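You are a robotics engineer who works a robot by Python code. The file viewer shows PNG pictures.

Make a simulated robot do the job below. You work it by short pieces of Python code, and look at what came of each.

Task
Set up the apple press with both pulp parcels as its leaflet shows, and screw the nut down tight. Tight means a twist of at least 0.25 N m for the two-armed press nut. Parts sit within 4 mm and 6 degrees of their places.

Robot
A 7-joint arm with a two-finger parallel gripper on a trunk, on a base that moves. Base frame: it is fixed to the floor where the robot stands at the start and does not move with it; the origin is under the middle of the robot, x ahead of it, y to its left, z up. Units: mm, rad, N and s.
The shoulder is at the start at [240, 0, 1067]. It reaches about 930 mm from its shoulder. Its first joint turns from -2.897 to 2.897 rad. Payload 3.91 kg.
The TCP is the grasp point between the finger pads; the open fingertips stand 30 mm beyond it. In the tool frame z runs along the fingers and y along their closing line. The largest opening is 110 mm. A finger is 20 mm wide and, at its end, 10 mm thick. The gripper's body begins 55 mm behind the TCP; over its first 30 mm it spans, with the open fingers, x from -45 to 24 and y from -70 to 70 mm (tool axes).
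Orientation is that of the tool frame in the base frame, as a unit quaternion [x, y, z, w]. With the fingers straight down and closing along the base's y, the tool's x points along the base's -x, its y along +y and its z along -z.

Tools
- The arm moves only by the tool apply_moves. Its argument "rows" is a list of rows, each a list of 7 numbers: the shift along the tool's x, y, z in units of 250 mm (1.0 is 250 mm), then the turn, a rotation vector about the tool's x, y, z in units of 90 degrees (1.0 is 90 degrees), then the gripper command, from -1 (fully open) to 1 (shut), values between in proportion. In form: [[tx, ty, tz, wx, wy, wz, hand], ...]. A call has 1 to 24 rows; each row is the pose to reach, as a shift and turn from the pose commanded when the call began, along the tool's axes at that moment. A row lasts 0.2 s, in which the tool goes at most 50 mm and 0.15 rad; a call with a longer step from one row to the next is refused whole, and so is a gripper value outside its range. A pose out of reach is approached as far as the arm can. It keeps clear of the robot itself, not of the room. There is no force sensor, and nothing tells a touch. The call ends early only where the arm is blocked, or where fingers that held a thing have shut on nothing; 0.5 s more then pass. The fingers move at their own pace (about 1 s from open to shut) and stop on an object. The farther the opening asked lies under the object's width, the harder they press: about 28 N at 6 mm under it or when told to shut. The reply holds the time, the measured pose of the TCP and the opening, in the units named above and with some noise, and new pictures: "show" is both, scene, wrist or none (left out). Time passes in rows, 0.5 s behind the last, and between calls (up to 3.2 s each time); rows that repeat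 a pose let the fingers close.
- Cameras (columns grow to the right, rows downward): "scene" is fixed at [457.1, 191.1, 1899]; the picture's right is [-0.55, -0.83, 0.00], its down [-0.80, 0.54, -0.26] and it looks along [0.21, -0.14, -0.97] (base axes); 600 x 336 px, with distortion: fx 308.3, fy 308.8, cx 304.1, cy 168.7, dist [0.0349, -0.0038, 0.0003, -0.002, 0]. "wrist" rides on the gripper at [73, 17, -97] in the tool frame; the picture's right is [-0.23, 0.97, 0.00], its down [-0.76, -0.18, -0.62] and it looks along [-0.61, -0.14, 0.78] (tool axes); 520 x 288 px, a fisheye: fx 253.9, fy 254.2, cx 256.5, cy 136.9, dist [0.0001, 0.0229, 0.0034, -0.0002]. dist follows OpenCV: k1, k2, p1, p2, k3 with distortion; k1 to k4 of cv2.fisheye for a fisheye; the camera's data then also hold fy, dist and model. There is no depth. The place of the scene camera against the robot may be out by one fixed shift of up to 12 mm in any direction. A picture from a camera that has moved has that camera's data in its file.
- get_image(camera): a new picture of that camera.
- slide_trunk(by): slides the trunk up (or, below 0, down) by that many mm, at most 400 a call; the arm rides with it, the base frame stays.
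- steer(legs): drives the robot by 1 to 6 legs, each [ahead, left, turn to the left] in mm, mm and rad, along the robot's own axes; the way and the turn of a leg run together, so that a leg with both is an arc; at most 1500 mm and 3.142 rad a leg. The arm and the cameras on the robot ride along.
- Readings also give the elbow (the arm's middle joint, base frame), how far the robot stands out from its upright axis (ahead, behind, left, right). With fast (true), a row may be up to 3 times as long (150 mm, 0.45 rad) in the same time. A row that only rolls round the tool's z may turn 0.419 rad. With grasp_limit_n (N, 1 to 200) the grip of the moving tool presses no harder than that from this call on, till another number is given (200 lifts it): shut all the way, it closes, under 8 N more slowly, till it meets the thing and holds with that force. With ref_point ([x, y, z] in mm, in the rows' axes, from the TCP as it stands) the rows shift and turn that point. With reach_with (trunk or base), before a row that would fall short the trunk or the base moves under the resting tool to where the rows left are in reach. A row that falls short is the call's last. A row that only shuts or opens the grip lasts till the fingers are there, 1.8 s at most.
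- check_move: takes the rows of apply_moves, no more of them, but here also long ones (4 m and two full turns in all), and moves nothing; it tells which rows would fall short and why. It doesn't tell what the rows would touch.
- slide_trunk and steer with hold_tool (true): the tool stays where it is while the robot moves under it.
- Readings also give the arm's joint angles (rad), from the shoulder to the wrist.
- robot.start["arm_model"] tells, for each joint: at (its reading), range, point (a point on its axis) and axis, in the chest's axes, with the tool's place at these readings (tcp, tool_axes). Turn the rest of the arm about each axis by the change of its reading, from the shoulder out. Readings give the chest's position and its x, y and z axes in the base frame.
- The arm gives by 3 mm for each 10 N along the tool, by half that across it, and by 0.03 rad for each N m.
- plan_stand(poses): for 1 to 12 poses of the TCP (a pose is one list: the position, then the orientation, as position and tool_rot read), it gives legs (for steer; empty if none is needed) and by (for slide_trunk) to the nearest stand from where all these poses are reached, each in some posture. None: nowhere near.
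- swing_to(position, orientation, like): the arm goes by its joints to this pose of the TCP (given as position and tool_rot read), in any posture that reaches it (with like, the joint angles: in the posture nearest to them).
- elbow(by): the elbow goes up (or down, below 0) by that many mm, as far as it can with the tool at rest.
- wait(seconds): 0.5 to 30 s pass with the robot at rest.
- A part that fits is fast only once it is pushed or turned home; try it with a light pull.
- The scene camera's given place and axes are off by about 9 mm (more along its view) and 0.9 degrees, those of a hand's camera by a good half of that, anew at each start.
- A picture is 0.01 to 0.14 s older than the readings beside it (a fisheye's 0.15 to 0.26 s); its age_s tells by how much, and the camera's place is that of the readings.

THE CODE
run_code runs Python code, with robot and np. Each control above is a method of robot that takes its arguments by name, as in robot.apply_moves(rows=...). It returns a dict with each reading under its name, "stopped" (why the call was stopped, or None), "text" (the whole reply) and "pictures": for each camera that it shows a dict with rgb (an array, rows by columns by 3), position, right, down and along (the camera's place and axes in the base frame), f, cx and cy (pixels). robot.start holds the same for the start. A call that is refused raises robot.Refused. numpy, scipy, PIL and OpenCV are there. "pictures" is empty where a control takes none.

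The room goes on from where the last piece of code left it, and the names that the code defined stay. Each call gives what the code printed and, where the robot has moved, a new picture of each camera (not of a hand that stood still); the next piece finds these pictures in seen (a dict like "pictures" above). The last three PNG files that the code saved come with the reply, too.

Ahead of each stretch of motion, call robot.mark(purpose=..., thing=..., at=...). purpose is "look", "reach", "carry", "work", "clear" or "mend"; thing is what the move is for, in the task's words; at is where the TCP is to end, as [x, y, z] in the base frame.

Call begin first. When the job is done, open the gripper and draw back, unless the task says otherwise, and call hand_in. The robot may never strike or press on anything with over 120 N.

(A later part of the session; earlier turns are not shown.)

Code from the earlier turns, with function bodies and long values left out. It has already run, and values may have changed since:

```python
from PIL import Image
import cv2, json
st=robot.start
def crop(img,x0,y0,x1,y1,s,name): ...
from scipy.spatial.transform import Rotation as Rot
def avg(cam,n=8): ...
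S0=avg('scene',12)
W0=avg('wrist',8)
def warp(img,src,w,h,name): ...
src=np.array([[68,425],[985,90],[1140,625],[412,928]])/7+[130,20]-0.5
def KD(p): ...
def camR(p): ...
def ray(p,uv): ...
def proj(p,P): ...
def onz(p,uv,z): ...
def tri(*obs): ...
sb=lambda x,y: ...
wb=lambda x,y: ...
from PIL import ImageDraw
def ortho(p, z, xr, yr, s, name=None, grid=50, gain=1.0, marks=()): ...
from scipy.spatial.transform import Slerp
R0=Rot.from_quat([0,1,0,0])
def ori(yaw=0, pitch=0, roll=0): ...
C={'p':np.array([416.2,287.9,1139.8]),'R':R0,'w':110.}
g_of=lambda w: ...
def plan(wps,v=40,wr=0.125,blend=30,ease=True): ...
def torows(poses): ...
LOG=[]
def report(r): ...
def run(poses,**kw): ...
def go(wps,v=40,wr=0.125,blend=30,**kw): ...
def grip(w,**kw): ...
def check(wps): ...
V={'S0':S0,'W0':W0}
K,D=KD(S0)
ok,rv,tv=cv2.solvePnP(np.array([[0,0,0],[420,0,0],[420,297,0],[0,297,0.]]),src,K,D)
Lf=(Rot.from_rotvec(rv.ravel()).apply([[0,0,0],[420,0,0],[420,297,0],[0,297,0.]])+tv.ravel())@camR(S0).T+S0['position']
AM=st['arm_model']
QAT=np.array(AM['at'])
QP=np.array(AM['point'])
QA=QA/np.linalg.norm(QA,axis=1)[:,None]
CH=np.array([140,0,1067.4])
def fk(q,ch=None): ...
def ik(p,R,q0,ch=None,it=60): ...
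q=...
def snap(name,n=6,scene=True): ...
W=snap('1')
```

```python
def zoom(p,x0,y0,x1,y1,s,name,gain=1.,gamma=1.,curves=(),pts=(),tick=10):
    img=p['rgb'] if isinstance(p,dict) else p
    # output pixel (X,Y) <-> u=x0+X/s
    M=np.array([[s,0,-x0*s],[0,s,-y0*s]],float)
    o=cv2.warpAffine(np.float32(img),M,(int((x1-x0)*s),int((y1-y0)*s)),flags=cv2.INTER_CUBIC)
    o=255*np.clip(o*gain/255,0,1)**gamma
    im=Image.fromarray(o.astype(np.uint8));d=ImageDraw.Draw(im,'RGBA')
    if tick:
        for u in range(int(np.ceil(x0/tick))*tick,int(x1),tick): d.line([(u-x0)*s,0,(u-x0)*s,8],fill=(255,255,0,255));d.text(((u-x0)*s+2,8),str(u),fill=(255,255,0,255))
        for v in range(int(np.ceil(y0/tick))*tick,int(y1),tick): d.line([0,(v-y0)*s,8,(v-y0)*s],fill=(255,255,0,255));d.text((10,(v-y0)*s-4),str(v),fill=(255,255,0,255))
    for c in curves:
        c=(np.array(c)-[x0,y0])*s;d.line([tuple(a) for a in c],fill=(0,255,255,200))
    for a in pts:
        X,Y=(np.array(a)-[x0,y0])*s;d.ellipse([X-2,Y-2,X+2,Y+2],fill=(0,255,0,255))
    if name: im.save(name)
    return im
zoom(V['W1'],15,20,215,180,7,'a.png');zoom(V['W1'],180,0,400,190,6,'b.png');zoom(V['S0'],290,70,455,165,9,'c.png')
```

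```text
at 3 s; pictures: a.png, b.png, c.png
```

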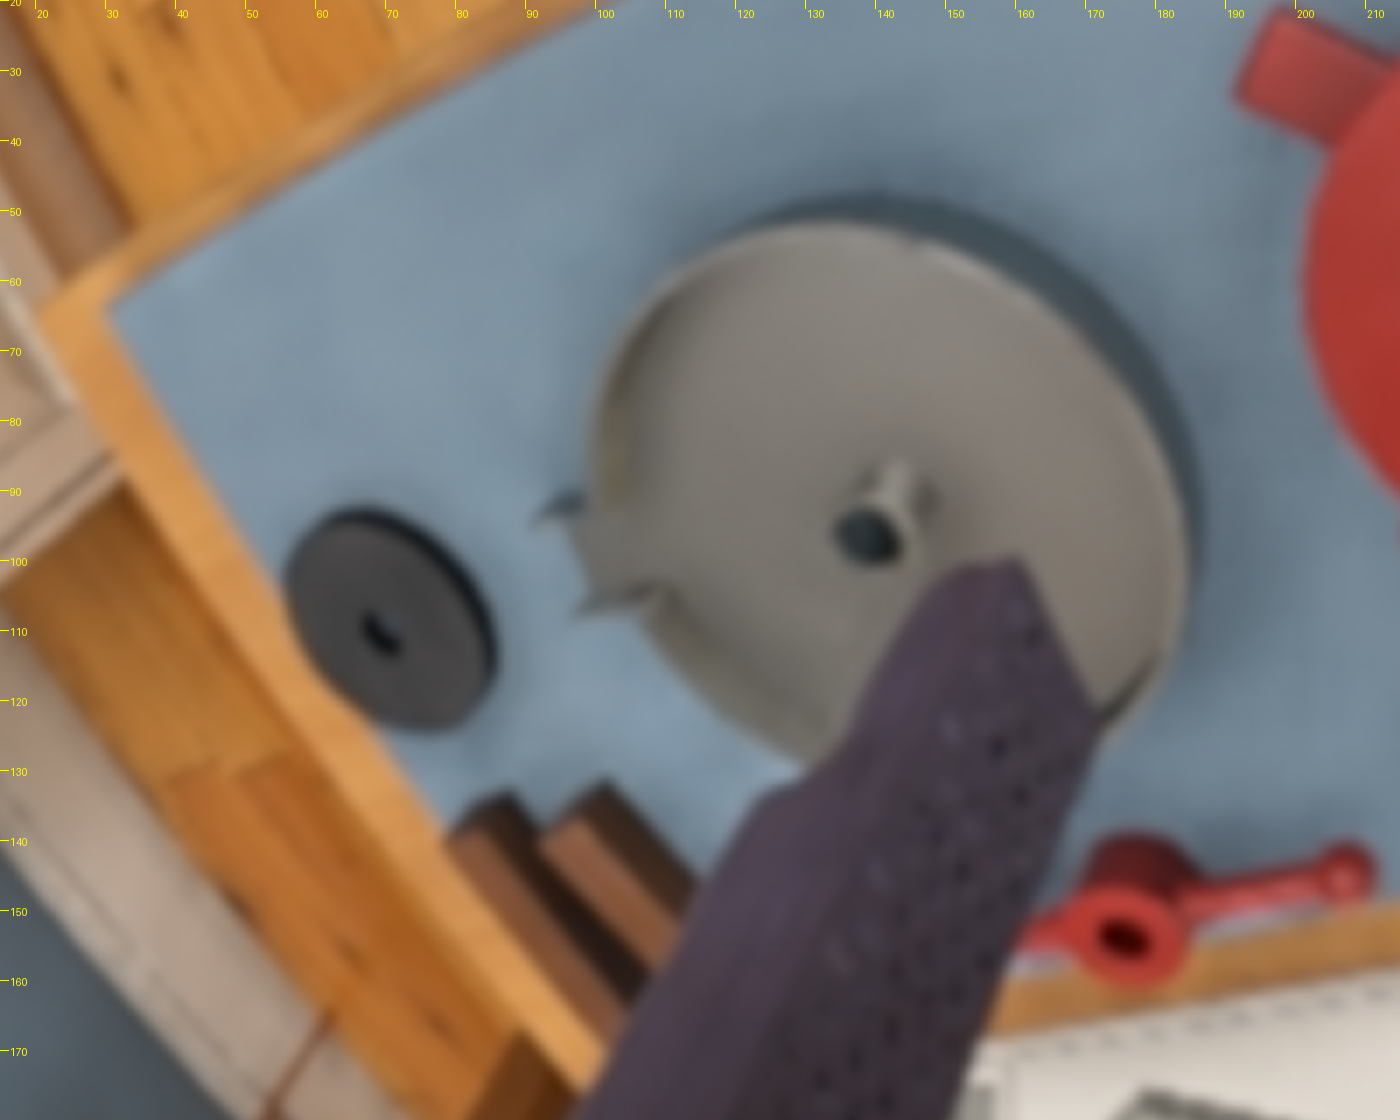

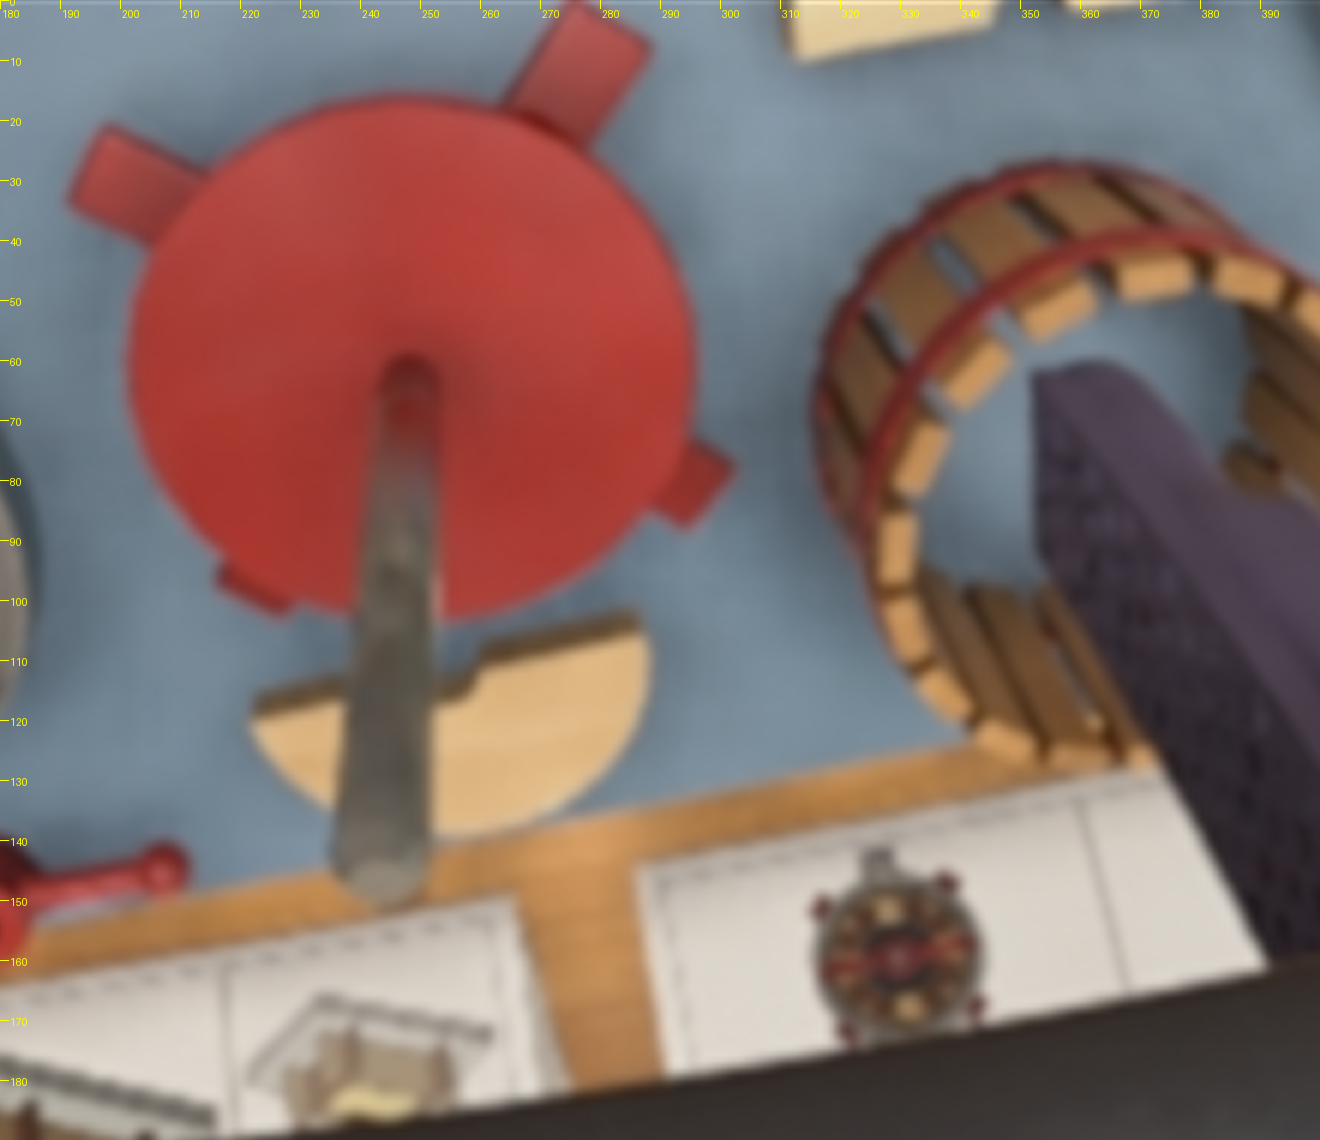

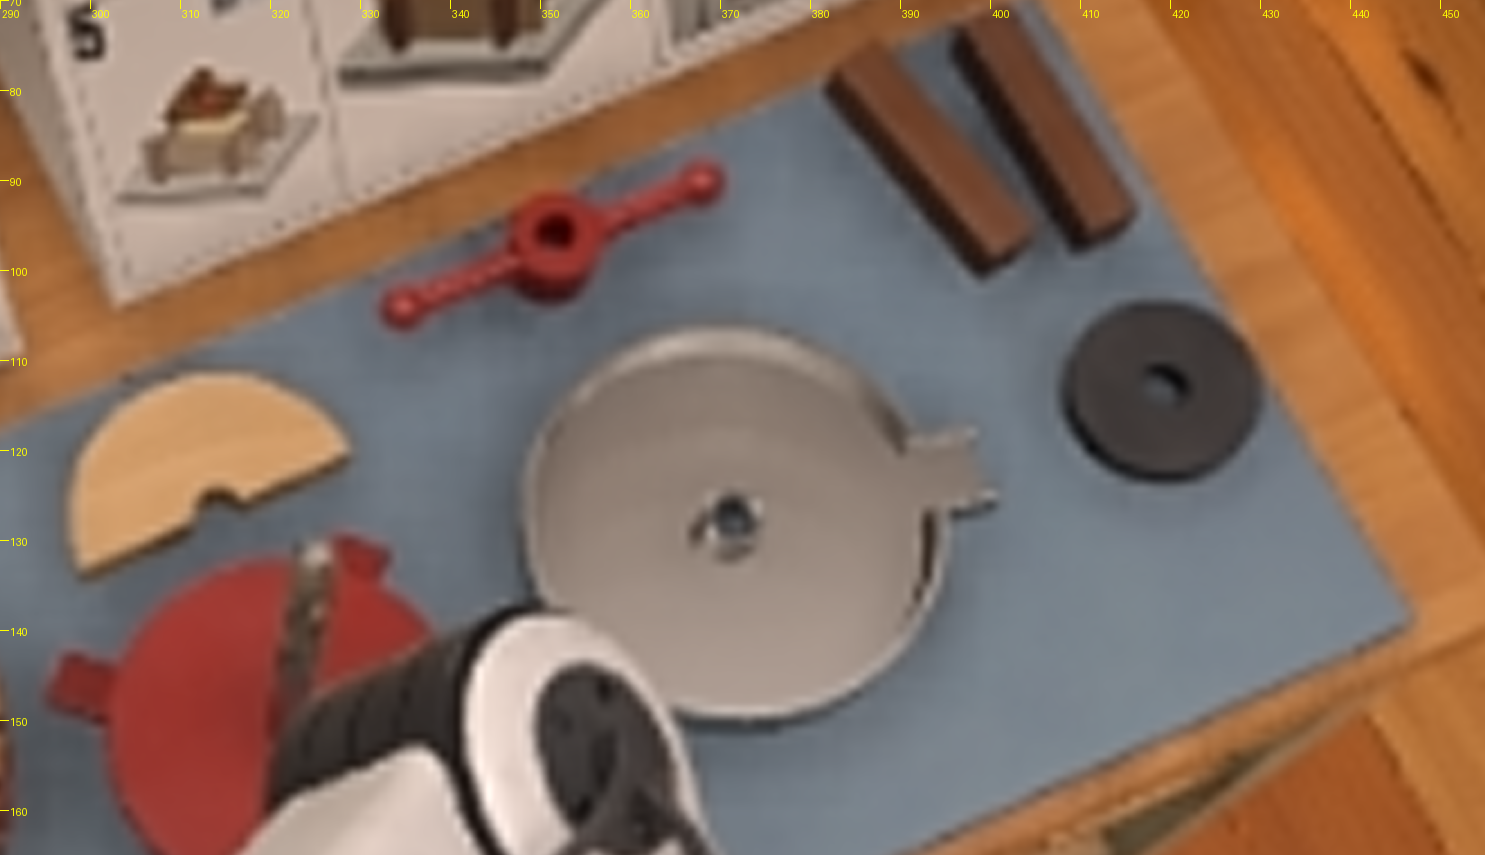

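```python
zoom(V['W1'],340,0,500,150,7,'a.png');zoom(V['W0'],140,85,370,200,6,'b.png');zoom(V['S1'],175,95,355,260,7,'c.png')
```

```text
at 3 s; pictures: a.png, b.png, c.png
```

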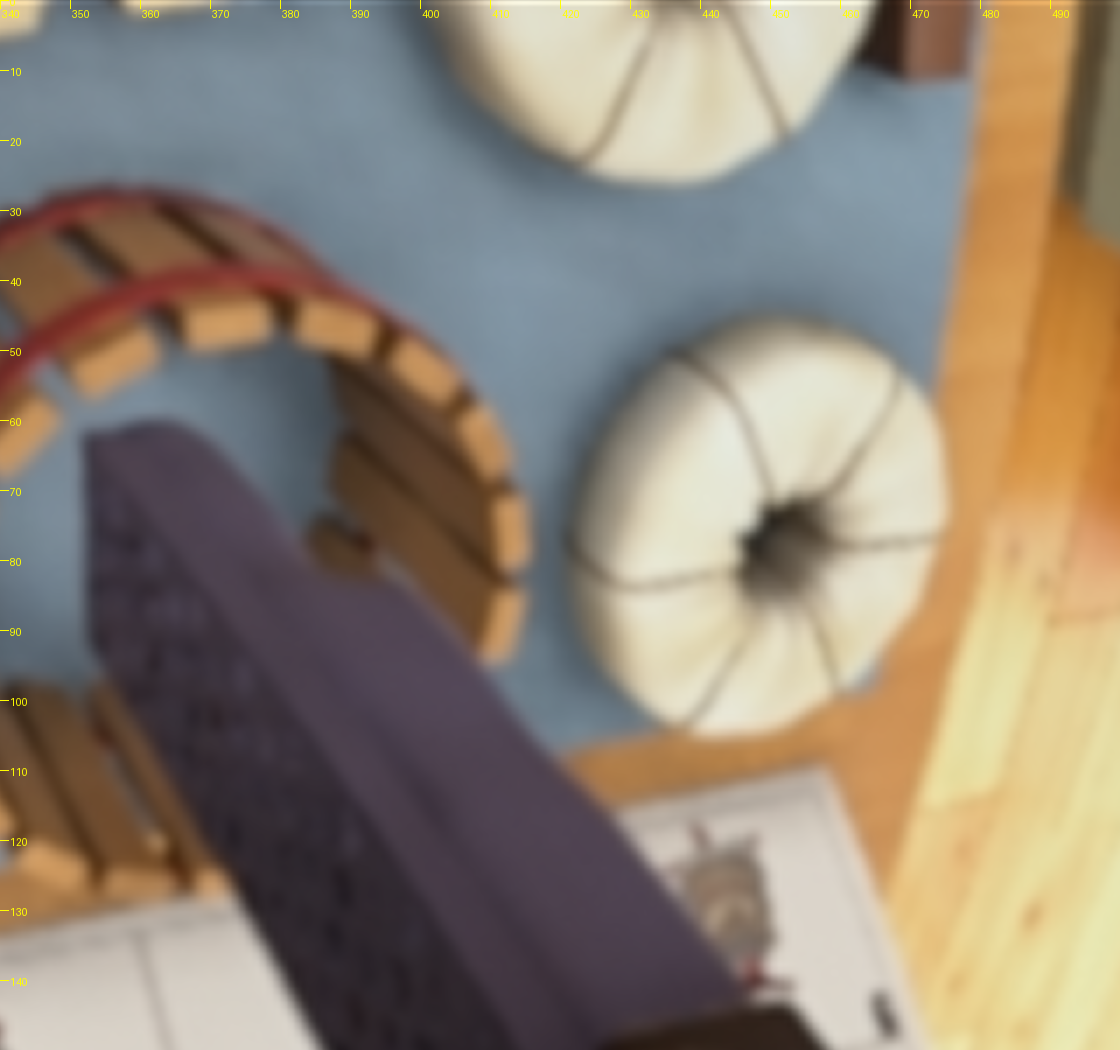

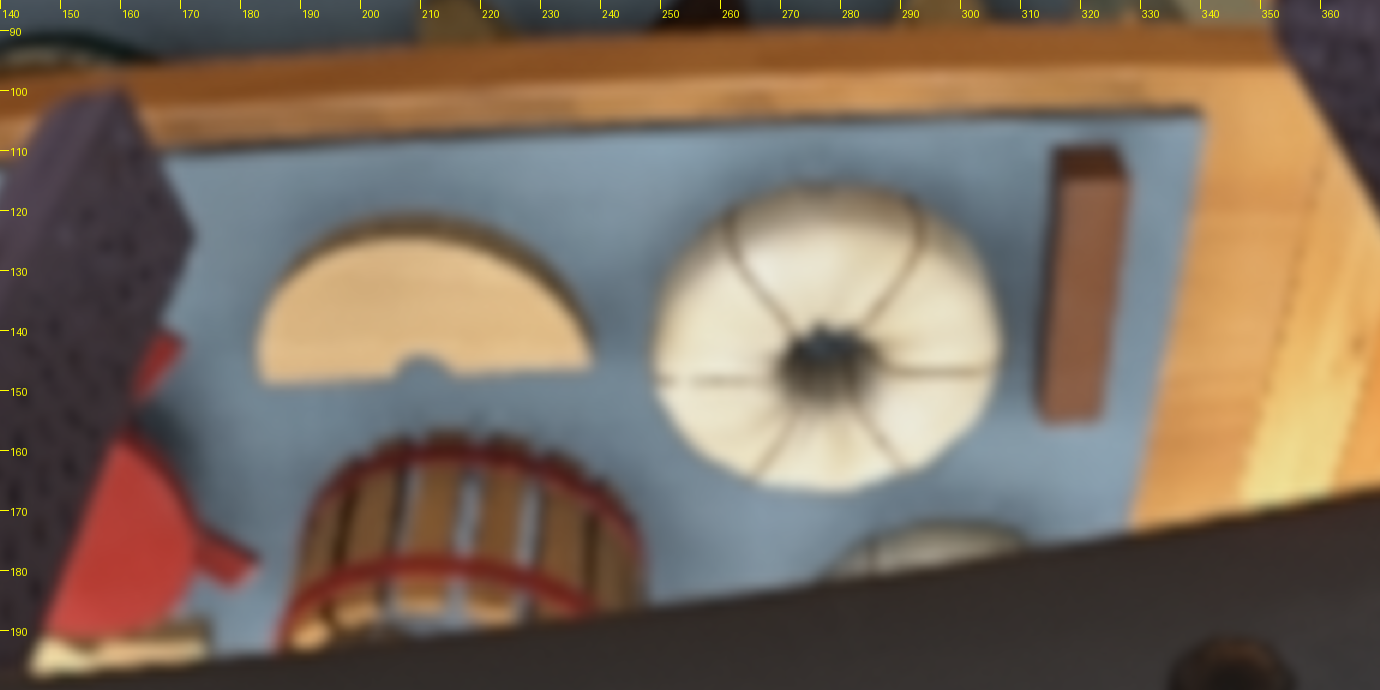

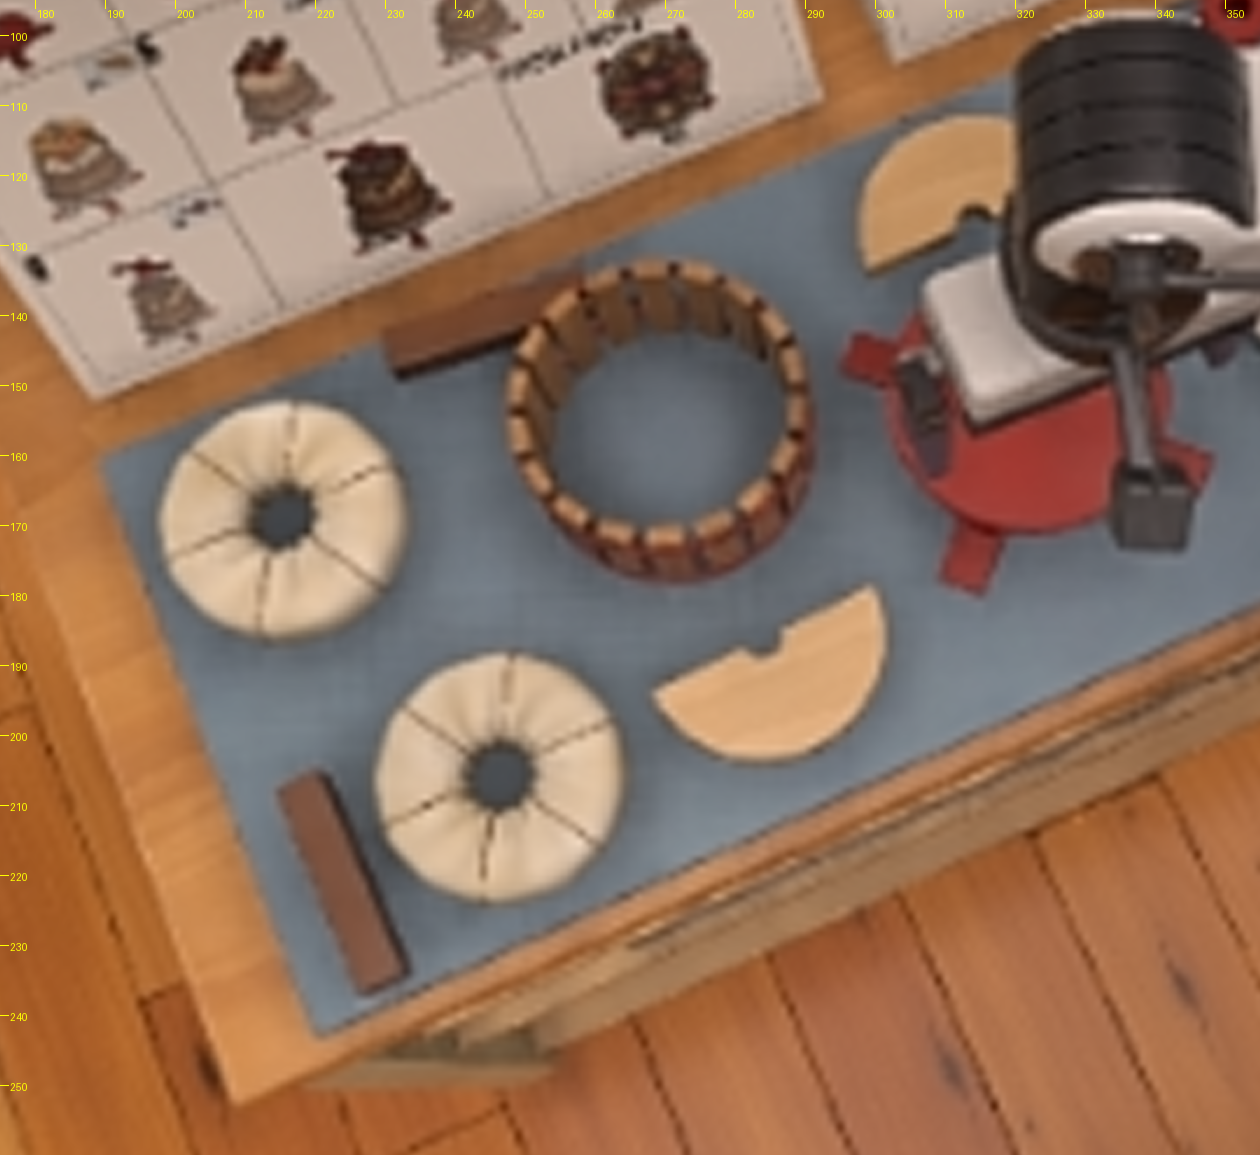

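```python
from scipy.optimize import least_squares
Z=lambda x0,y0,s:(lambda X,Y:(x0+X/s,y0+Y/s))
a1=Z(340,0,7);b0=Z(140,85,6);c1=Z(175,95,7)
OBS={
'matNR':{'W1':(29.7,64.4),'S':(447.6,139.1),'W0':tuple(wb(56,262))},
'matNL':{'W0':b0(1205,118),'S':c1(318,1038)},
'matFL':{'W1':a1(872,690),'S':c1(99,455)},
'washer':{'W1':(69,111.1),'S':(419.4,112.8),'W0':tuple(wb(163,404))},
'collar':{'W1':(138.9,96.9),'S':(371.4,127.3)},
'nut':{'W1':(175.7,153.9),'S':(351.8,95.7)},
'ballL':{'W1':(207.3,144.7),'S':(334.8,104)},
'blkCb':{'W1':(101.9,131),'S':(399.1,101)},
'blkDb':{'W1':(87.9,132.9),'S':(410,98.2)},
'spoutN':{'W1':(90.7,94.9),'S':(400.8,124.9)},
'spoutF':{'W1':(97,107.9),'S':(398.3,117.8)},
'sptop':{'W1':(243.7,147),'S':(325,131.3)},
'butBL':{'W1':(266,148.8),'S':(302.9,104.2)},
'leafBR':{'W1':(286,144),'S':c1(823,99)},
'leafBL':{'W1':a1(826,764),'S':c1(94,402)},
'h2L':{'W1':(287.5,105.3),'S':(298.8,133.6),'W0':b0(207,638)},
'h2R':{'W1':(221.2,120),'S':(329.1,120)},
'h1R':{'W1':(312.5,10.5),'S':c1(874,584),'W0':b0(262,385)},
'h1L':{'S':c1(651,693),'W0':b0(595,367)},
'legFL1':{'W1':(303,77.8),'S':(295.1,147.8),'W0':b0(261,567)},
'legFL2':{'W1':(294.3,88.7),'S':(297,142.4),'W0':b0(233,590)},
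'legNL1':{'W1':(289,7.5),'S':c1(938,580),'W0':b0(186,346)},
'legNR1':{'W1':(191,33.8),'S':c1(1216,455)},
'above':{'W1':(330,159.5),'S':c1(654,82)},
'bAfr':{'W1':a1(906,82),'S':c1(317,769),'W0':b0(1041,424)},
'bAfl':{'W1':a1(966,79),'S':c1(275,790),'W0':b0(1101,422)},
'bAnl':{'S':c1(362,997),'W0':b0(1130,178)},
}
ZG={'matNR':'mat','matNL':'mat','matFL':'mat','blkCb':'mat','blkDb':'mat','h2L':'half','h2R':'half','h1R':'half','h1L':'half','legFL1':'leg','legFL2':'leg','legNL1':'leg','legNR1':'leg','bAfr':'blk','bAfl':'blk','bAnl':'blk','butBL':'leaf','leafBR':'leaf','leafBL':'leaf','spoutN':'sp','spoutF':'sp'}
# nominal hand-eye
for k in('W0','W1'):
    p=V[k];r=p.get('r',st);Rt=Rot.from_quat(r['tool_rot'])
    print(Rt.inv().apply(p['position']-r['position']),(Rt.as_matrix().T@camR(p)).T.ravel()*100)
HE_R=R0.as_matrix().T@camR(W0)
T0=dict(W0);T0['position']=np.array([73,17,-97.]);T0['right'],T0['down'],T0['along']=HE_R.T
FP=np.array([[10,-55,30],[-10,-55,30],[10,55,30],[-10,55,30.]]);FU=np.array([(160.4,99.3),(172.5,123.5),(352,61.5),(352.5,92)])
print(proj(T0,FP)-FU)
def adj(p,d):
    R=camR(p);q=dict(p);q['position']=np.array(p['position'])+R@d[:3];R=R@cv2.Rodrigues(np.radians(d[3:6]))[0];q['right'],q['down'],q['along']=R.T;return q
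PT={};CAL={}
def ba(fing=0.,verbose=True):
    ws=sorted({v for o in OBS.values() for v in o if v!='S'});names=list(OBS);gs=sorted(set(ZG.values()))
    cam0=lambda v:V['S0'] if v=='S' else V[v]
    X0=np.array([PT[n] if n in PT else tri(*[(cam0(v),u) for v,u in OBS[n].items()])[0] for n in names])
    x0=np.r_[np.zeros(12+6*len(ws)),X0.ravel()];o=12+6*len(ws)
    idx={v:[i for i,n in enumerate(names) if v in OBS[n]] for v in ws+['S']};uv={v:np.array([OBS[names[i]][v] for i in idx[v]]) for v in idx}
    gi=[[i for i,n in enumerate(names) if ZG.get(n)==g] for g in gs]
    def cams(x):
        c={'S':adj(V['S0'],x[:6])}
        for i,v in enumerate(ws): c[v]=adj(V[v],x[6:12]+x[12+6*i:18+6*i])
        return c
    def f(x):
        c=cams(x);X=x[o:].reshape(-1,3)
        r=[(proj(c[v],X[idx[v]])-uv[v]).ravel()/(0.3 if v=='S' else 0.45) for v in idx]
        r+=[x[:6]/[8,8,11,.6,.6,.6],x[6:12]/[3,3,4,.35,.35,.35],(x[12:o].reshape(-1,6)/[.4,.4,.4,.08,.08,.08]).ravel()]
        r+=[(X[g,2]-X[g,2].mean())/0.3 for g in gi if g]
        if fing: r.append((proj(adj(T0,x[6:12]),FP)-FU).ravel()*fing)
        return np.concatenate(r)
    s=least_squares(f,x0,loss='soft_l1',f_scale=2);x=s.x;c=cams(x);X=x[o:].reshape(-1,3)
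    sd=np.sqrt(np.diag(np.linalg.inv(s.jac.T@s.jac)))
    print('scene',x[:6],'wrist',x[6:12],'sd',sd[6:12],'cost',s.cost,len(s.fun)-len(x))
    for i,n in enumerate(names):
        PT[n]=X[i]
        if verbose: print(n,X[i],sd[o+3*i:o+3*i+3],{v:round(float(np.linalg.norm(proj(c[v],X[i])[0]-u)),1) for v,u in OBS[n].items()})
    CAL.update(S=x[:6],W=x[6:12],c=c);print('finger res',(proj(adj(T0,x[6:12]),FP)-FU).ravel())
ba()
```

```text
[ 72.51  18.1  -96.55] [-22.73  97.38   0.02 -76.23 -17.78 -62.23 -60.59 -14.16  78.28]
[ 72.3   18.76 -97.26] [-22.65  97.4    0.2  -76.13 -17.58 -62.41 -60.75 -14.29  78.13]
[[ 4.75  7.34]
 [ 5.19  8.4 ]
 [-3.6   7.19]
 [-2.88  6.83]]
scene [-2.88 -0.25  4.19 -0.2   0.31  0.66] wrist [-0.73  0.46  0.   -0.75  0.14 -0.79] sd [2.85 2.86 3.78 0.24 0.17 0.21] cost 20.628073177591013 66
matNR [ 486.03 -472.9   812.41] [3.68 4.29 4.19] {'W1': 0.2, 'S': 0.2, 'W0': 0.9}
matNL [636.71 412.3  812.41] [4.64 3.73 4.19] {'W0': 0.3, 'S': 0.2}
matFL [954.57 356.27 812.43] [5.67 4.39 4.19] {'W1': 0.2, 'S': 0.1}
washer [ 623.43 -446.49  827.89] [3.84 4.61 4.84] {'W1': 0.3, 'S': 0.1, 'W0': 0.3}
collar [ 675.89 -258.13  839.28] [3.99 4.81 6.39] {'W1': 0.2, 'S': 0.2}
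nut [ 819.56 -275.34  838.08] [4.65 4.65 5.76] {'W1': 0.1, 'S': 0.1}
ballL [ 831.73 -206.05  828.22] [4.89 4.43 6.15] {'W1': 0.0, 'S': 0.0}
blkCb [ 707.71 -423.18  812.44] [4.03 4.36 4.2 ] {'W1': 0.2, 'S': 0.1}
blkDb [ 693.74 -465.21  812.45] [4.03 4.52 4.2 ] {'W1': 0.4, 'S': 0.2}
spoutN [ 623.26 -355.33  834.25] [3.76 4.4  4.91] {'W1': 0.2, 'S': 0.2}
spoutF [ 651.69 -365.06  834.23] [3.84 4.5  4.91] {'W1': 0.2, 'S': 0.2}
sptop [ 703.14  -51.22 1039.34] [4.09 3.39 4.82] {'W1': 0.1, 'S': 0.1}
butBL [ 908.78 -111.28  805.01] [4.82 4.01 4.73] {'W1': 0.3, 'S': 0.3}
leafBR [913.79 -67.28 805.01] [4.86 3.94 4.73] {'W1': 0.2, 'S': 0.2}
leafBL [985.42 345.08 805.02] [5.7  4.48 4.72] {'W1': 0.1, 'S': 0.1}
h2L [808.42 -27.1  831.38] [4.35 3.59 4.25] {'W1': 0.4, 'S': 0.3, 'W0': 0.6}
h2R [ 789.19 -149.27  831.42] [4.21 3.64 4.25] {'W1': 0.3, 'S': 0.2}
h1R [667.65  65.56 831.49] [3.95 3.3  4.24] {'W1': 0.3, 'S': 0.0, 'W0': 0.5}
h1L [684.6  188.45 831.45] [4.25 3.45 4.24] {'S': 0.1, 'W0': 0.1}
legFL1 [774.2   14.35 820.78] [4.27 3.49 4.34] {'W1': 0.3, 'S': 0.1, 'W0': 0.4}
legFL2 [787.8   -5.59 820.75] [4.32 3.54 4.34] {'W1': 0.4, 'S': 0.6, 'W0': 0.2}
legNL1 [652.95  35.75 820.73] [3.91 3.26 4.33] {'W1': 0.2, 'S': 0.1, 'W0': 0.2}
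legNR1 [ 626.82 -119.02  820.74] [3.75 3.29 4.34] {'W1': 0.4, 'S': 0.5}
above [954.43  10.9  847.53] [5.26 3.94 5.15] {'W1': 0.1, 'S': 0.1}
bAfr [744.23 343.25 835.55] [4.67 3.74 4.04] {'W1': 0.2, 'S': 0.0, 'W0': 0.3}
bAfl [747.69 365.16 835.53] [4.74 3.79 4.04] {'W1': 0.4, 'S': 0.2, 'W0': 0.2}
bAnl [638.38 380.62 835.58] [4.48 3.6  4.05] {'S': 0.1, 'W0': 0.2}
finger res [ 5.64  2.12  5.72  3.39 -1.98  4.61 -1.8   4.25]
at 3 s; pictures: none, as the robot has not moved
```

```python
ba(fing=1.0)
from scipy.ndimage import map_coordinates, gaussian_filter1d
def cam(v):
    if v[0]=='S': return adj(V[v],CAL['S'])
    return CAL['c'][v] if v in CAL['c'] else adj(V[v],CAL['W'])
def circ(c,r,a=None,R=None):
    a=np.radians(np.arange(0,361,4) if a is None else a);d=np.c_[r*np.cos(a),r*np.sin(a),0*a]
    return np.array(c)+(d if R is None else R.apply(d))
def fitc(P):
    P=np.array(P)[:,:2];s=np.linalg.lstsq(np.c_[2*P,np.ones(len(P))],(P**2).sum(1),rcond=None)[0];r=np.sqrt(s[2]+s[0]**2+s[1]**2)
    return np.array([s[0],s[1],r,np.std(np.linalg.norm(P-s[:2],axis=1))])
def fitc3(obs,z0=840):
    def f(x): return np.concatenate([np.linalg.norm(onz(cam(v),u,x[2])[:,:2]-x[:2],axis=1)-x[3] for v,u in obs])
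    c=fitc(onz(cam(obs[0][0]),obs[0][1],z0));s=least_squares(f,[c[0],c[1],z0,c[2]],loss='soft_l1');return np.r_[s.x,np.std(s.fun)]
za=Z(15,20,7);zc=Z(290,70,9);zb=Z(180,0,6)
trayW=[za(*a) for a in[(588,440),(612,350),(680,267),(820,218),(950,248),(1060,315),(1150,425),(1190,560),(1160,680),(700,697),(790,763)]]
trayS=[zc(*a) for a in[(522,500),(560,400),(640,340),(730,324),(830,355),(900,425),(945,540),(905,640),(830,700),(750,717),(680,708)]]
print('tray rim',fitc3([('W1',trayW),('S0',trayS)]))
baseW=[zb(*a) for a in[(124,360),(150,255),(215,180),(410,101),(600,165),(696,360),(655,505),(560,590),(460,622),(300,603),(170,495)]]
baseS=[zc(*a) for a in[(104,720),(150,620),(260,555),(400,597),(140,830)]]+[c1(*a) for a in[(1030,530),(1100,510),(1172,400),(935,497)]]
print('base',fitc3([('W1',baseW),('S0',baseS)]))
bkW=[zb(*a) for a in[(1250,280),(1155,275),(1057,308),(978,370),(922,455),(897,547),(906,630),(945,697),(1007,742),(1082,757)]]+[a1(*a) for a in[(425,372),(485,445),(513,532),(503,625)]]
bkS=[c1(*a) for a in[(666,538),(713,524),(755,497),(785,455),(798,408),(792,362),(771,320),(738,290),(697,272),(650,268),(604,282),(564,308),(534,345),(518,390),(521,435),(541,478),(574,513),(617,535)]]
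print('basket',fitc3([('W1',bkW),('S0',bkS)],880))
pS=[c1(*a) for a in[(374,780),(405,700),(505,652),(590,690),(624,775),(590,865),(500,902),(410,865)]]
print('parcel1',fitc(onz(cam('S0'),pS,830)));print('hole',fitc(onz(cam('S0'),[c1(*a) for a in[(462,776),(498,738),(536,776),(498,813)]],830)))
pS=[c1(*a) for a in[(160,520),(195,435),(285,400),(370,430),(407,515),(370,603),(280,638),(195,603)]]
print('parcel2',fitc(onz(cam('S0'),pS,830)))
```

```text
scene [-4.1  -1.8   7.69 -0.09  0.25  0.73] wrist [ 0.66  1.48  6.3  -0.8   0.13 -0.73] sd [0.52 0.67 0.82 0.23 0.15 0.17] cost 24.04330625114671 74
matNR [ 490.72 -474.25  807.37] [2.07 3.27 2.08] {'W1': 0.2, 'S': 0.2, 'W0': 0.9}
matNL [642.62 412.54 807.36] [2.27 1.51 2.08] {'W0': 0.2, 'S': 0.2}
matFL [961.47 356.23 807.38] [3.17 2.15 2.08] {'W1': 0.2, 'S': 0.1}
washer [ 628.43 -448.17  822.81] [2.09 3.56 3.15] {'W1': 0.3, 'S': 0.1, 'W0': 0.3}
collar [ 681.15 -259.45  834.36] [2.15 3.74 5.27] {'W1': 0.2, 'S': 0.2}
nut [ 825.26 -277.04  833.06] [2.87 3.28 4.46] {'W1': 0.1, 'S': 0.1}
ballL [ 837.59 -207.61  823.14] [3.13 2.94 4.95] {'W1': 0.0, 'S': 0.0}
blkCb [ 712.95 -424.96  807.39] [2.18 3.03 2.09] {'W1': 0.2, 'S': 0.1}
blkDb [ 698.9  -467.05  807.41] [2.25 3.27 2.09] {'W1': 0.4, 'S': 0.2}
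spoutN [ 628.31 -356.79  829.25] [1.9  3.27 3.3 ] {'W1': 0.2, 'S': 0.2}
spoutF [ 656.8  -366.59  829.23] [2.   3.34 3.3 ] {'W1': 0.2, 'S': 0.2}
sptop [ 708.1   -52.02 1035.27] [2.67 1.64 3.35] {'W1': 0.1, 'S': 0.1}
butBL [ 915.01 -112.66  799.96] [2.63 2.03 2.98] {'W1': 0.4, 'S': 0.3}
leafBR [920.09 -68.54 799.96] [2.63 1.87 2.98] {'W1': 0.2, 'S': 0.2}
leafBL [992.44 345.   799.97] [3.17 2.27 2.96] {'W1': 0.1, 'S': 0.0}
h2L [814.36 -28.12 826.36] [2.03 1.44 2.16] {'W1': 0.4, 'S': 0.3, 'W0': 0.6}
h2R [ 794.93 -150.59  826.4 ] [2.02 1.72 2.17] {'W1': 0.3, 'S': 0.2}
h1R [673.26  64.93 826.47] [1.52 1.06 2.15] {'W1': 0.3, 'S': 0.0, 'W0': 0.5}
h1L [690.39 188.12 826.43] [1.89 1.2  2.16] {'S': 0.1, 'W0': 0.1}
legFL1 [780.1   13.47 815.7 ] [1.9  1.28 2.28] {'W1': 0.3, 'S': 0.1, 'W0': 0.4}
legFL2 [793.73  -6.53 815.67] [1.98 1.37 2.28] {'W1': 0.4, 'S': 0.6, 'W0': 0.2}
legNL1 [658.51  35.07 815.65] [1.49 1.05 2.27] {'W1': 0.2, 'S': 0.1, 'W0': 0.2}
legNR1 [ 632.15 -120.03  815.66] [1.52 1.45 2.29] {'W1': 0.4, 'S': 0.5}
above [960.88   9.81 842.63] [3.17 1.73 3.63] {'W1': 0.1, 'S': 0.1}
bAfr [750.3  343.22 830.62] [2.22 1.39 1.86] {'W1': 0.2, 'S': 0.0, 'W0': 0.3}
bAfl [753.8  365.18 830.6 ] [2.3  1.45 1.86] {'W1': 0.4, 'S': 0.2, 'W0': 0.2}
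bAnl [644.2  380.77 830.65] [2.12 1.3  1.88] {'S': 0.2, 'W0': 0.2}
finger res [-0.04 -0.95  0.75  1.37 -0.38 -0.63 -0.14  0.55]
tray rim [ 681.26 -257.82  834.78   85.64    0.93]
base [707.56 -53.43 847.56  72.12   0.8 ]
basket [793.62 107.93 896.07  67.78   0.56]
parcel1 [696.55 271.29  61.31   0.97]
hole [697.18 271.62  18.31   0.17]
parcel2 [870.55 292.    62.43   1.33]
at 3 s; pictures: none, as the robot has not moved
```

```python
Rt=ori(-12);Pt=np.array([640,-10,1110.])
for h in(85,100,115,135):
    print(h,Rt.inv().apply(onz(cam('S1'),[c1(920,277),c1(975,415),c1(1115,548),c1(1188,548),c1(1118,470),c1(1188,470),c1(1002,260)],1110+h)-Pt)[:,:2].ravel())
TC=adj(T0,CAL['W'])
def onplane(p,uv,n,d):
    D=ray(p,uv);o=np.array(p['position']);n=np.array(n,float);return o+D*((d-o@n)/(D@n))[:,None]
print('right finger back outline',onplane(TC,[a1(*a) for a in[(85,435),(165,420),(215,450),(300,540),(340,583),(400,585),(480,665),(640,850),(745,1000)]],[1,0,0],10))
w3=lambda X,Y:(X/3-.5,Y/3-.5)
print('body',onplane(TC,[w3(*a) for a in[(232,605),(170,755),(1325,455),(1438,615),(160,790),(1440,670),(130,860),(1540,860),(1360,432),(1405,500)]],[1,0,0],24))
zoom(V['W1'],330,40,500,200,6,'a.png',gamma=0.55);zoom(V['W0'],60,85,200,220,7,'b.png',gamma=0.55)
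```

```text
85 [-30.44  52.57  22.48  54.44  82.89  29.41  92.16   6.96  58.62  17.56  67.6   -4.18 -25.4   24.04]
100 [-25.14  54.91  26.64  56.73  85.75  32.25  94.82  10.28  62.    20.64  70.79  -0.62 -20.21  26.99]
115 [-19.85  57.24  30.79  59.03  88.61  35.08  97.48  13.59  65.38  23.73  73.98   2.93 -15.02  29.94]
135 [-12.78  60.36  36.34  62.09  92.42  38.86 101.03  18.02  69.89  27.85  78.23   7.68  -8.11  33.88]
right finger back outline [[ 10.    54.75  28.34]
 [ 10.    61.62  29.11]
 [ 10.    63.33  22.86]
 [ 10.    63.71   7.86]
 [ 10.    63.91   1.66]
 [ 10.    67.76   0.41]
 [ 10.    68.38  -9.82]
 [ 10.    68.77 -28.64]
 [ 10.    68.22 -40.52]]
body [[ 24.   -52.26 -55.36]
 [ 24.   -50.52 -73.59]
 [ 24.    52.62 -55.52]
 [ 24.    53.54 -72.19]
 [ 24.   -49.7  -77.26]
 [ 24.    51.27 -76.12]
 [ 24.   -49.84 -84.37]
 [ 24.    51.63 -89.96]
 [ 24.    57.4  -53.9 ]
 [ 24.    57.   -61.91]]
at 3 s; pictures: a.png, b.png
```

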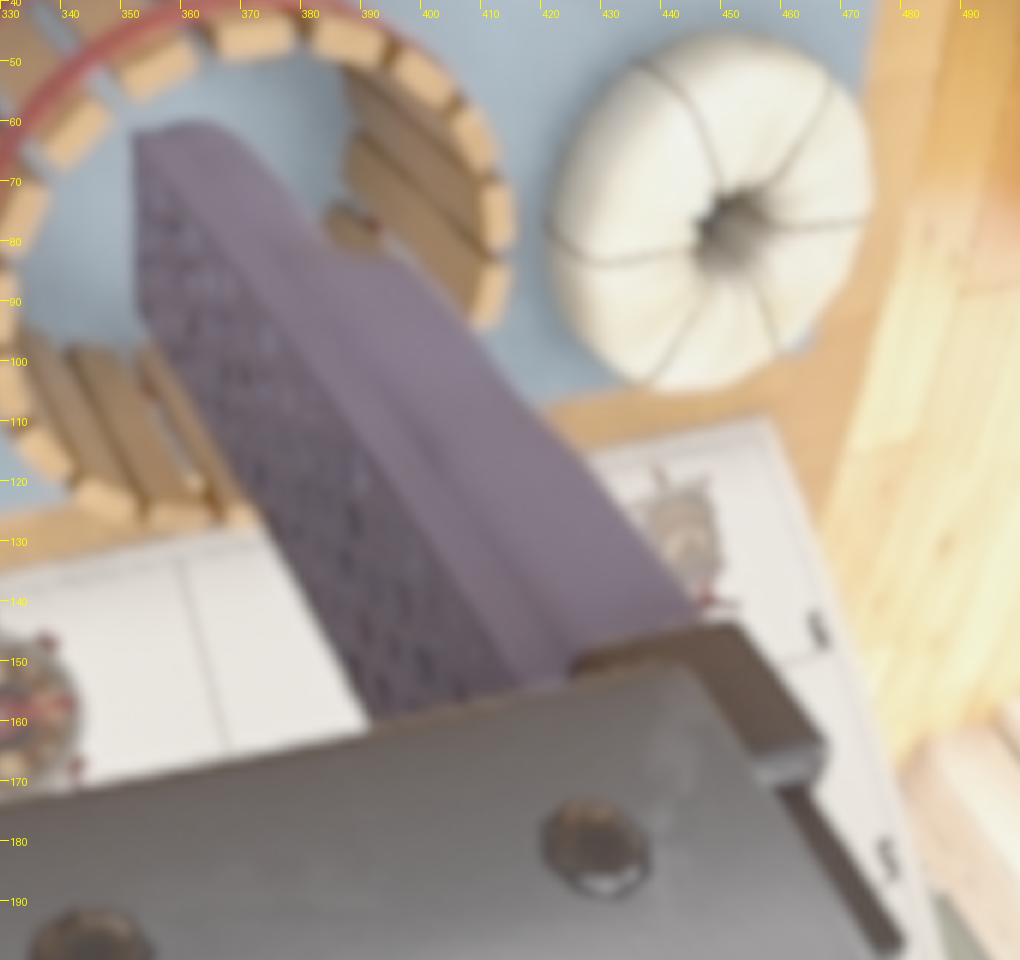

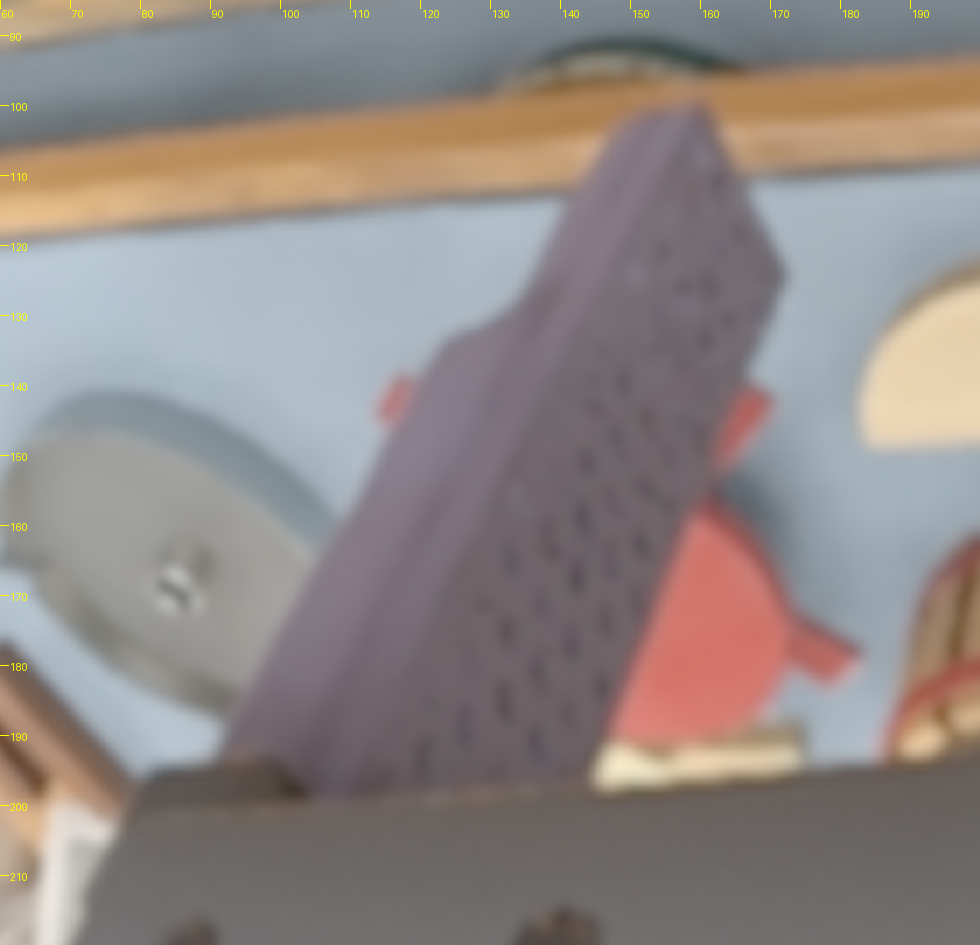

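```python
r=go([((700,-175,1070),ori(-20.5),45),((711,-178.7,885),None,34)],v=45,blend=60)
W=snap('2')
zoom(W,0,0,520,220,3,'a.png',tick=20);zoom(V['S2'],270,70,455,200,7,'b.png')
```

```text
t 5.0 pos [710.8, -178.8, 884.3] err [-0.2 -0.1 -0.7] rot err(deg) [ 0.    0.   -0.01] w 34.0 stopped None 
   q [1.262, 1.655, -1.581, 1.794, -1.491, 1.543, -2.253] elbow [383.3, -330.9, 1096.9] chest [140.4, -0.6, 1067.5]
cam [ 647.3 -137.6  980.4] from cmd [ 648.58 -137.21  982.  ]
at 5 s; pictures: scene, wrist, a.png, b.png
```

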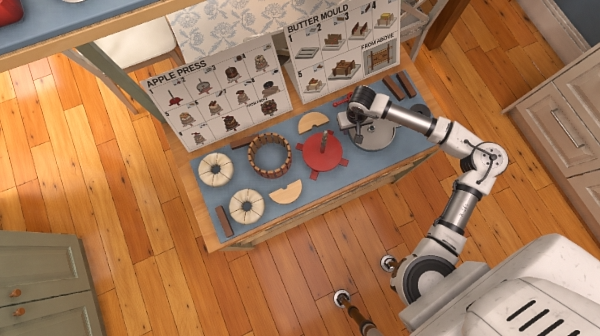

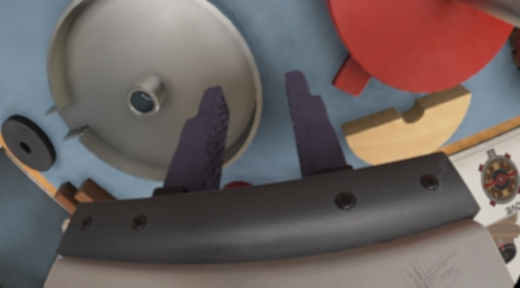

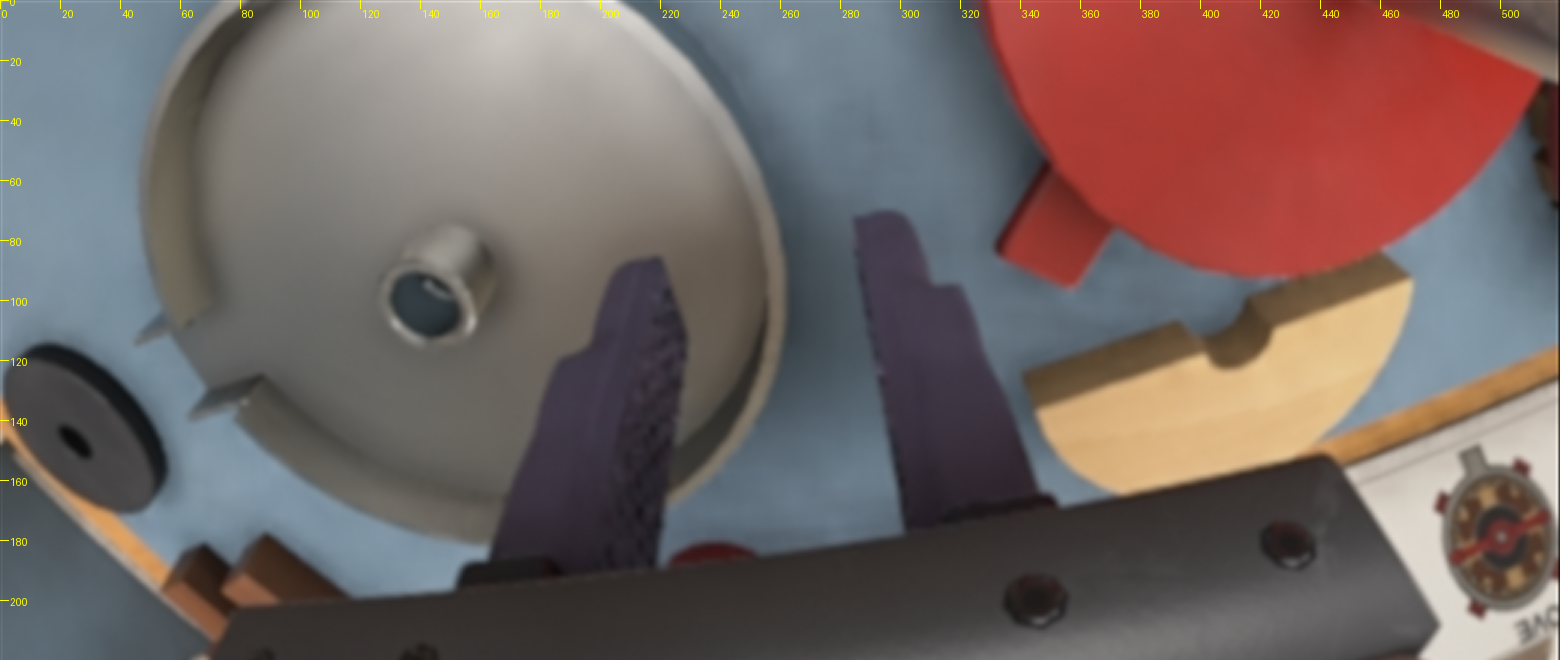

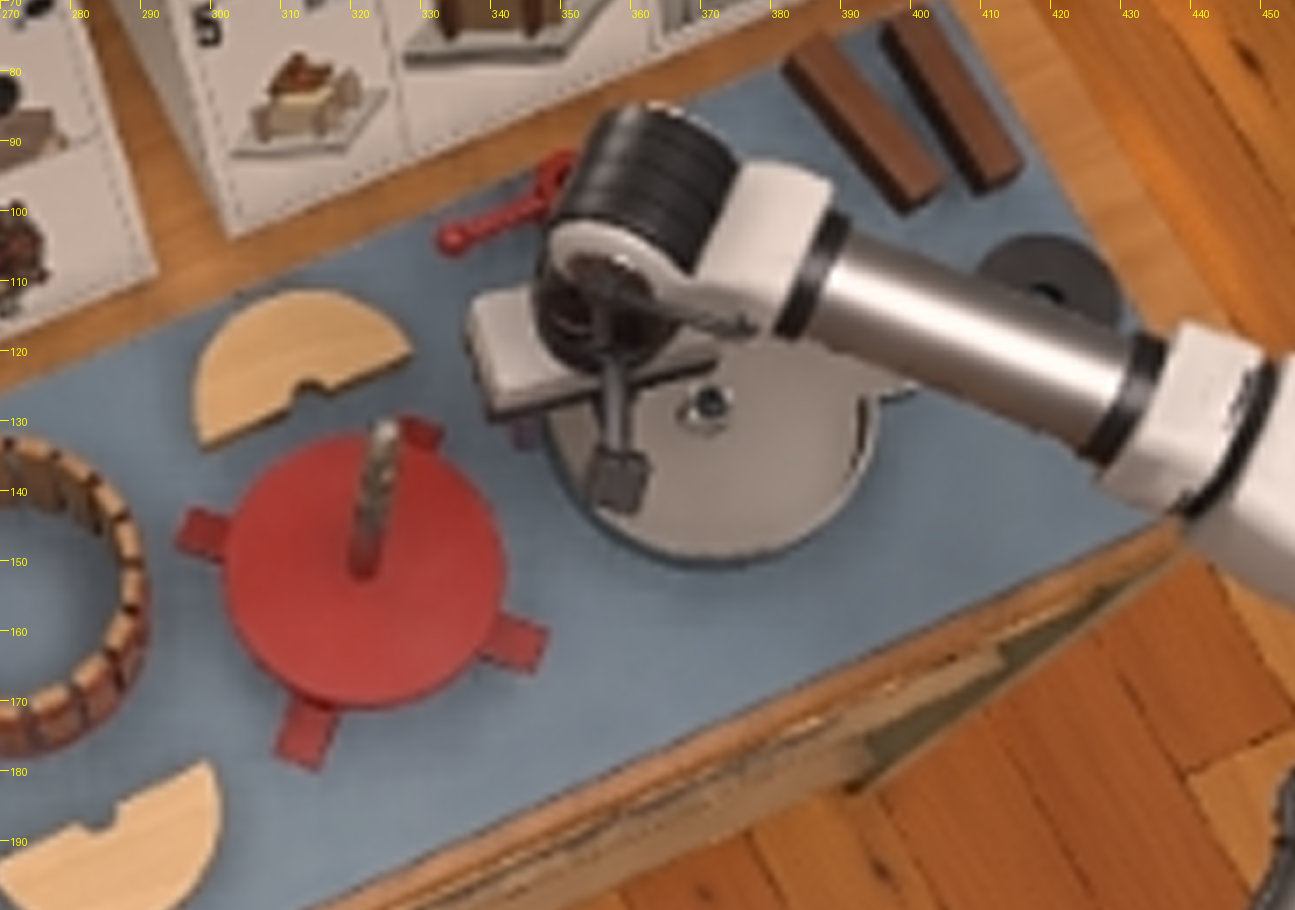

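```python
zoom(V['W2'],0,50,240,210,6,'a.png');zoom(V['W2'],270,0,520,220,5.5,'b.png');zoom(V['S2'],285,120,360,190,14,'c.png',tick=5)
```

```text
at 5 s; pictures: a.png, b.png, c.png
```

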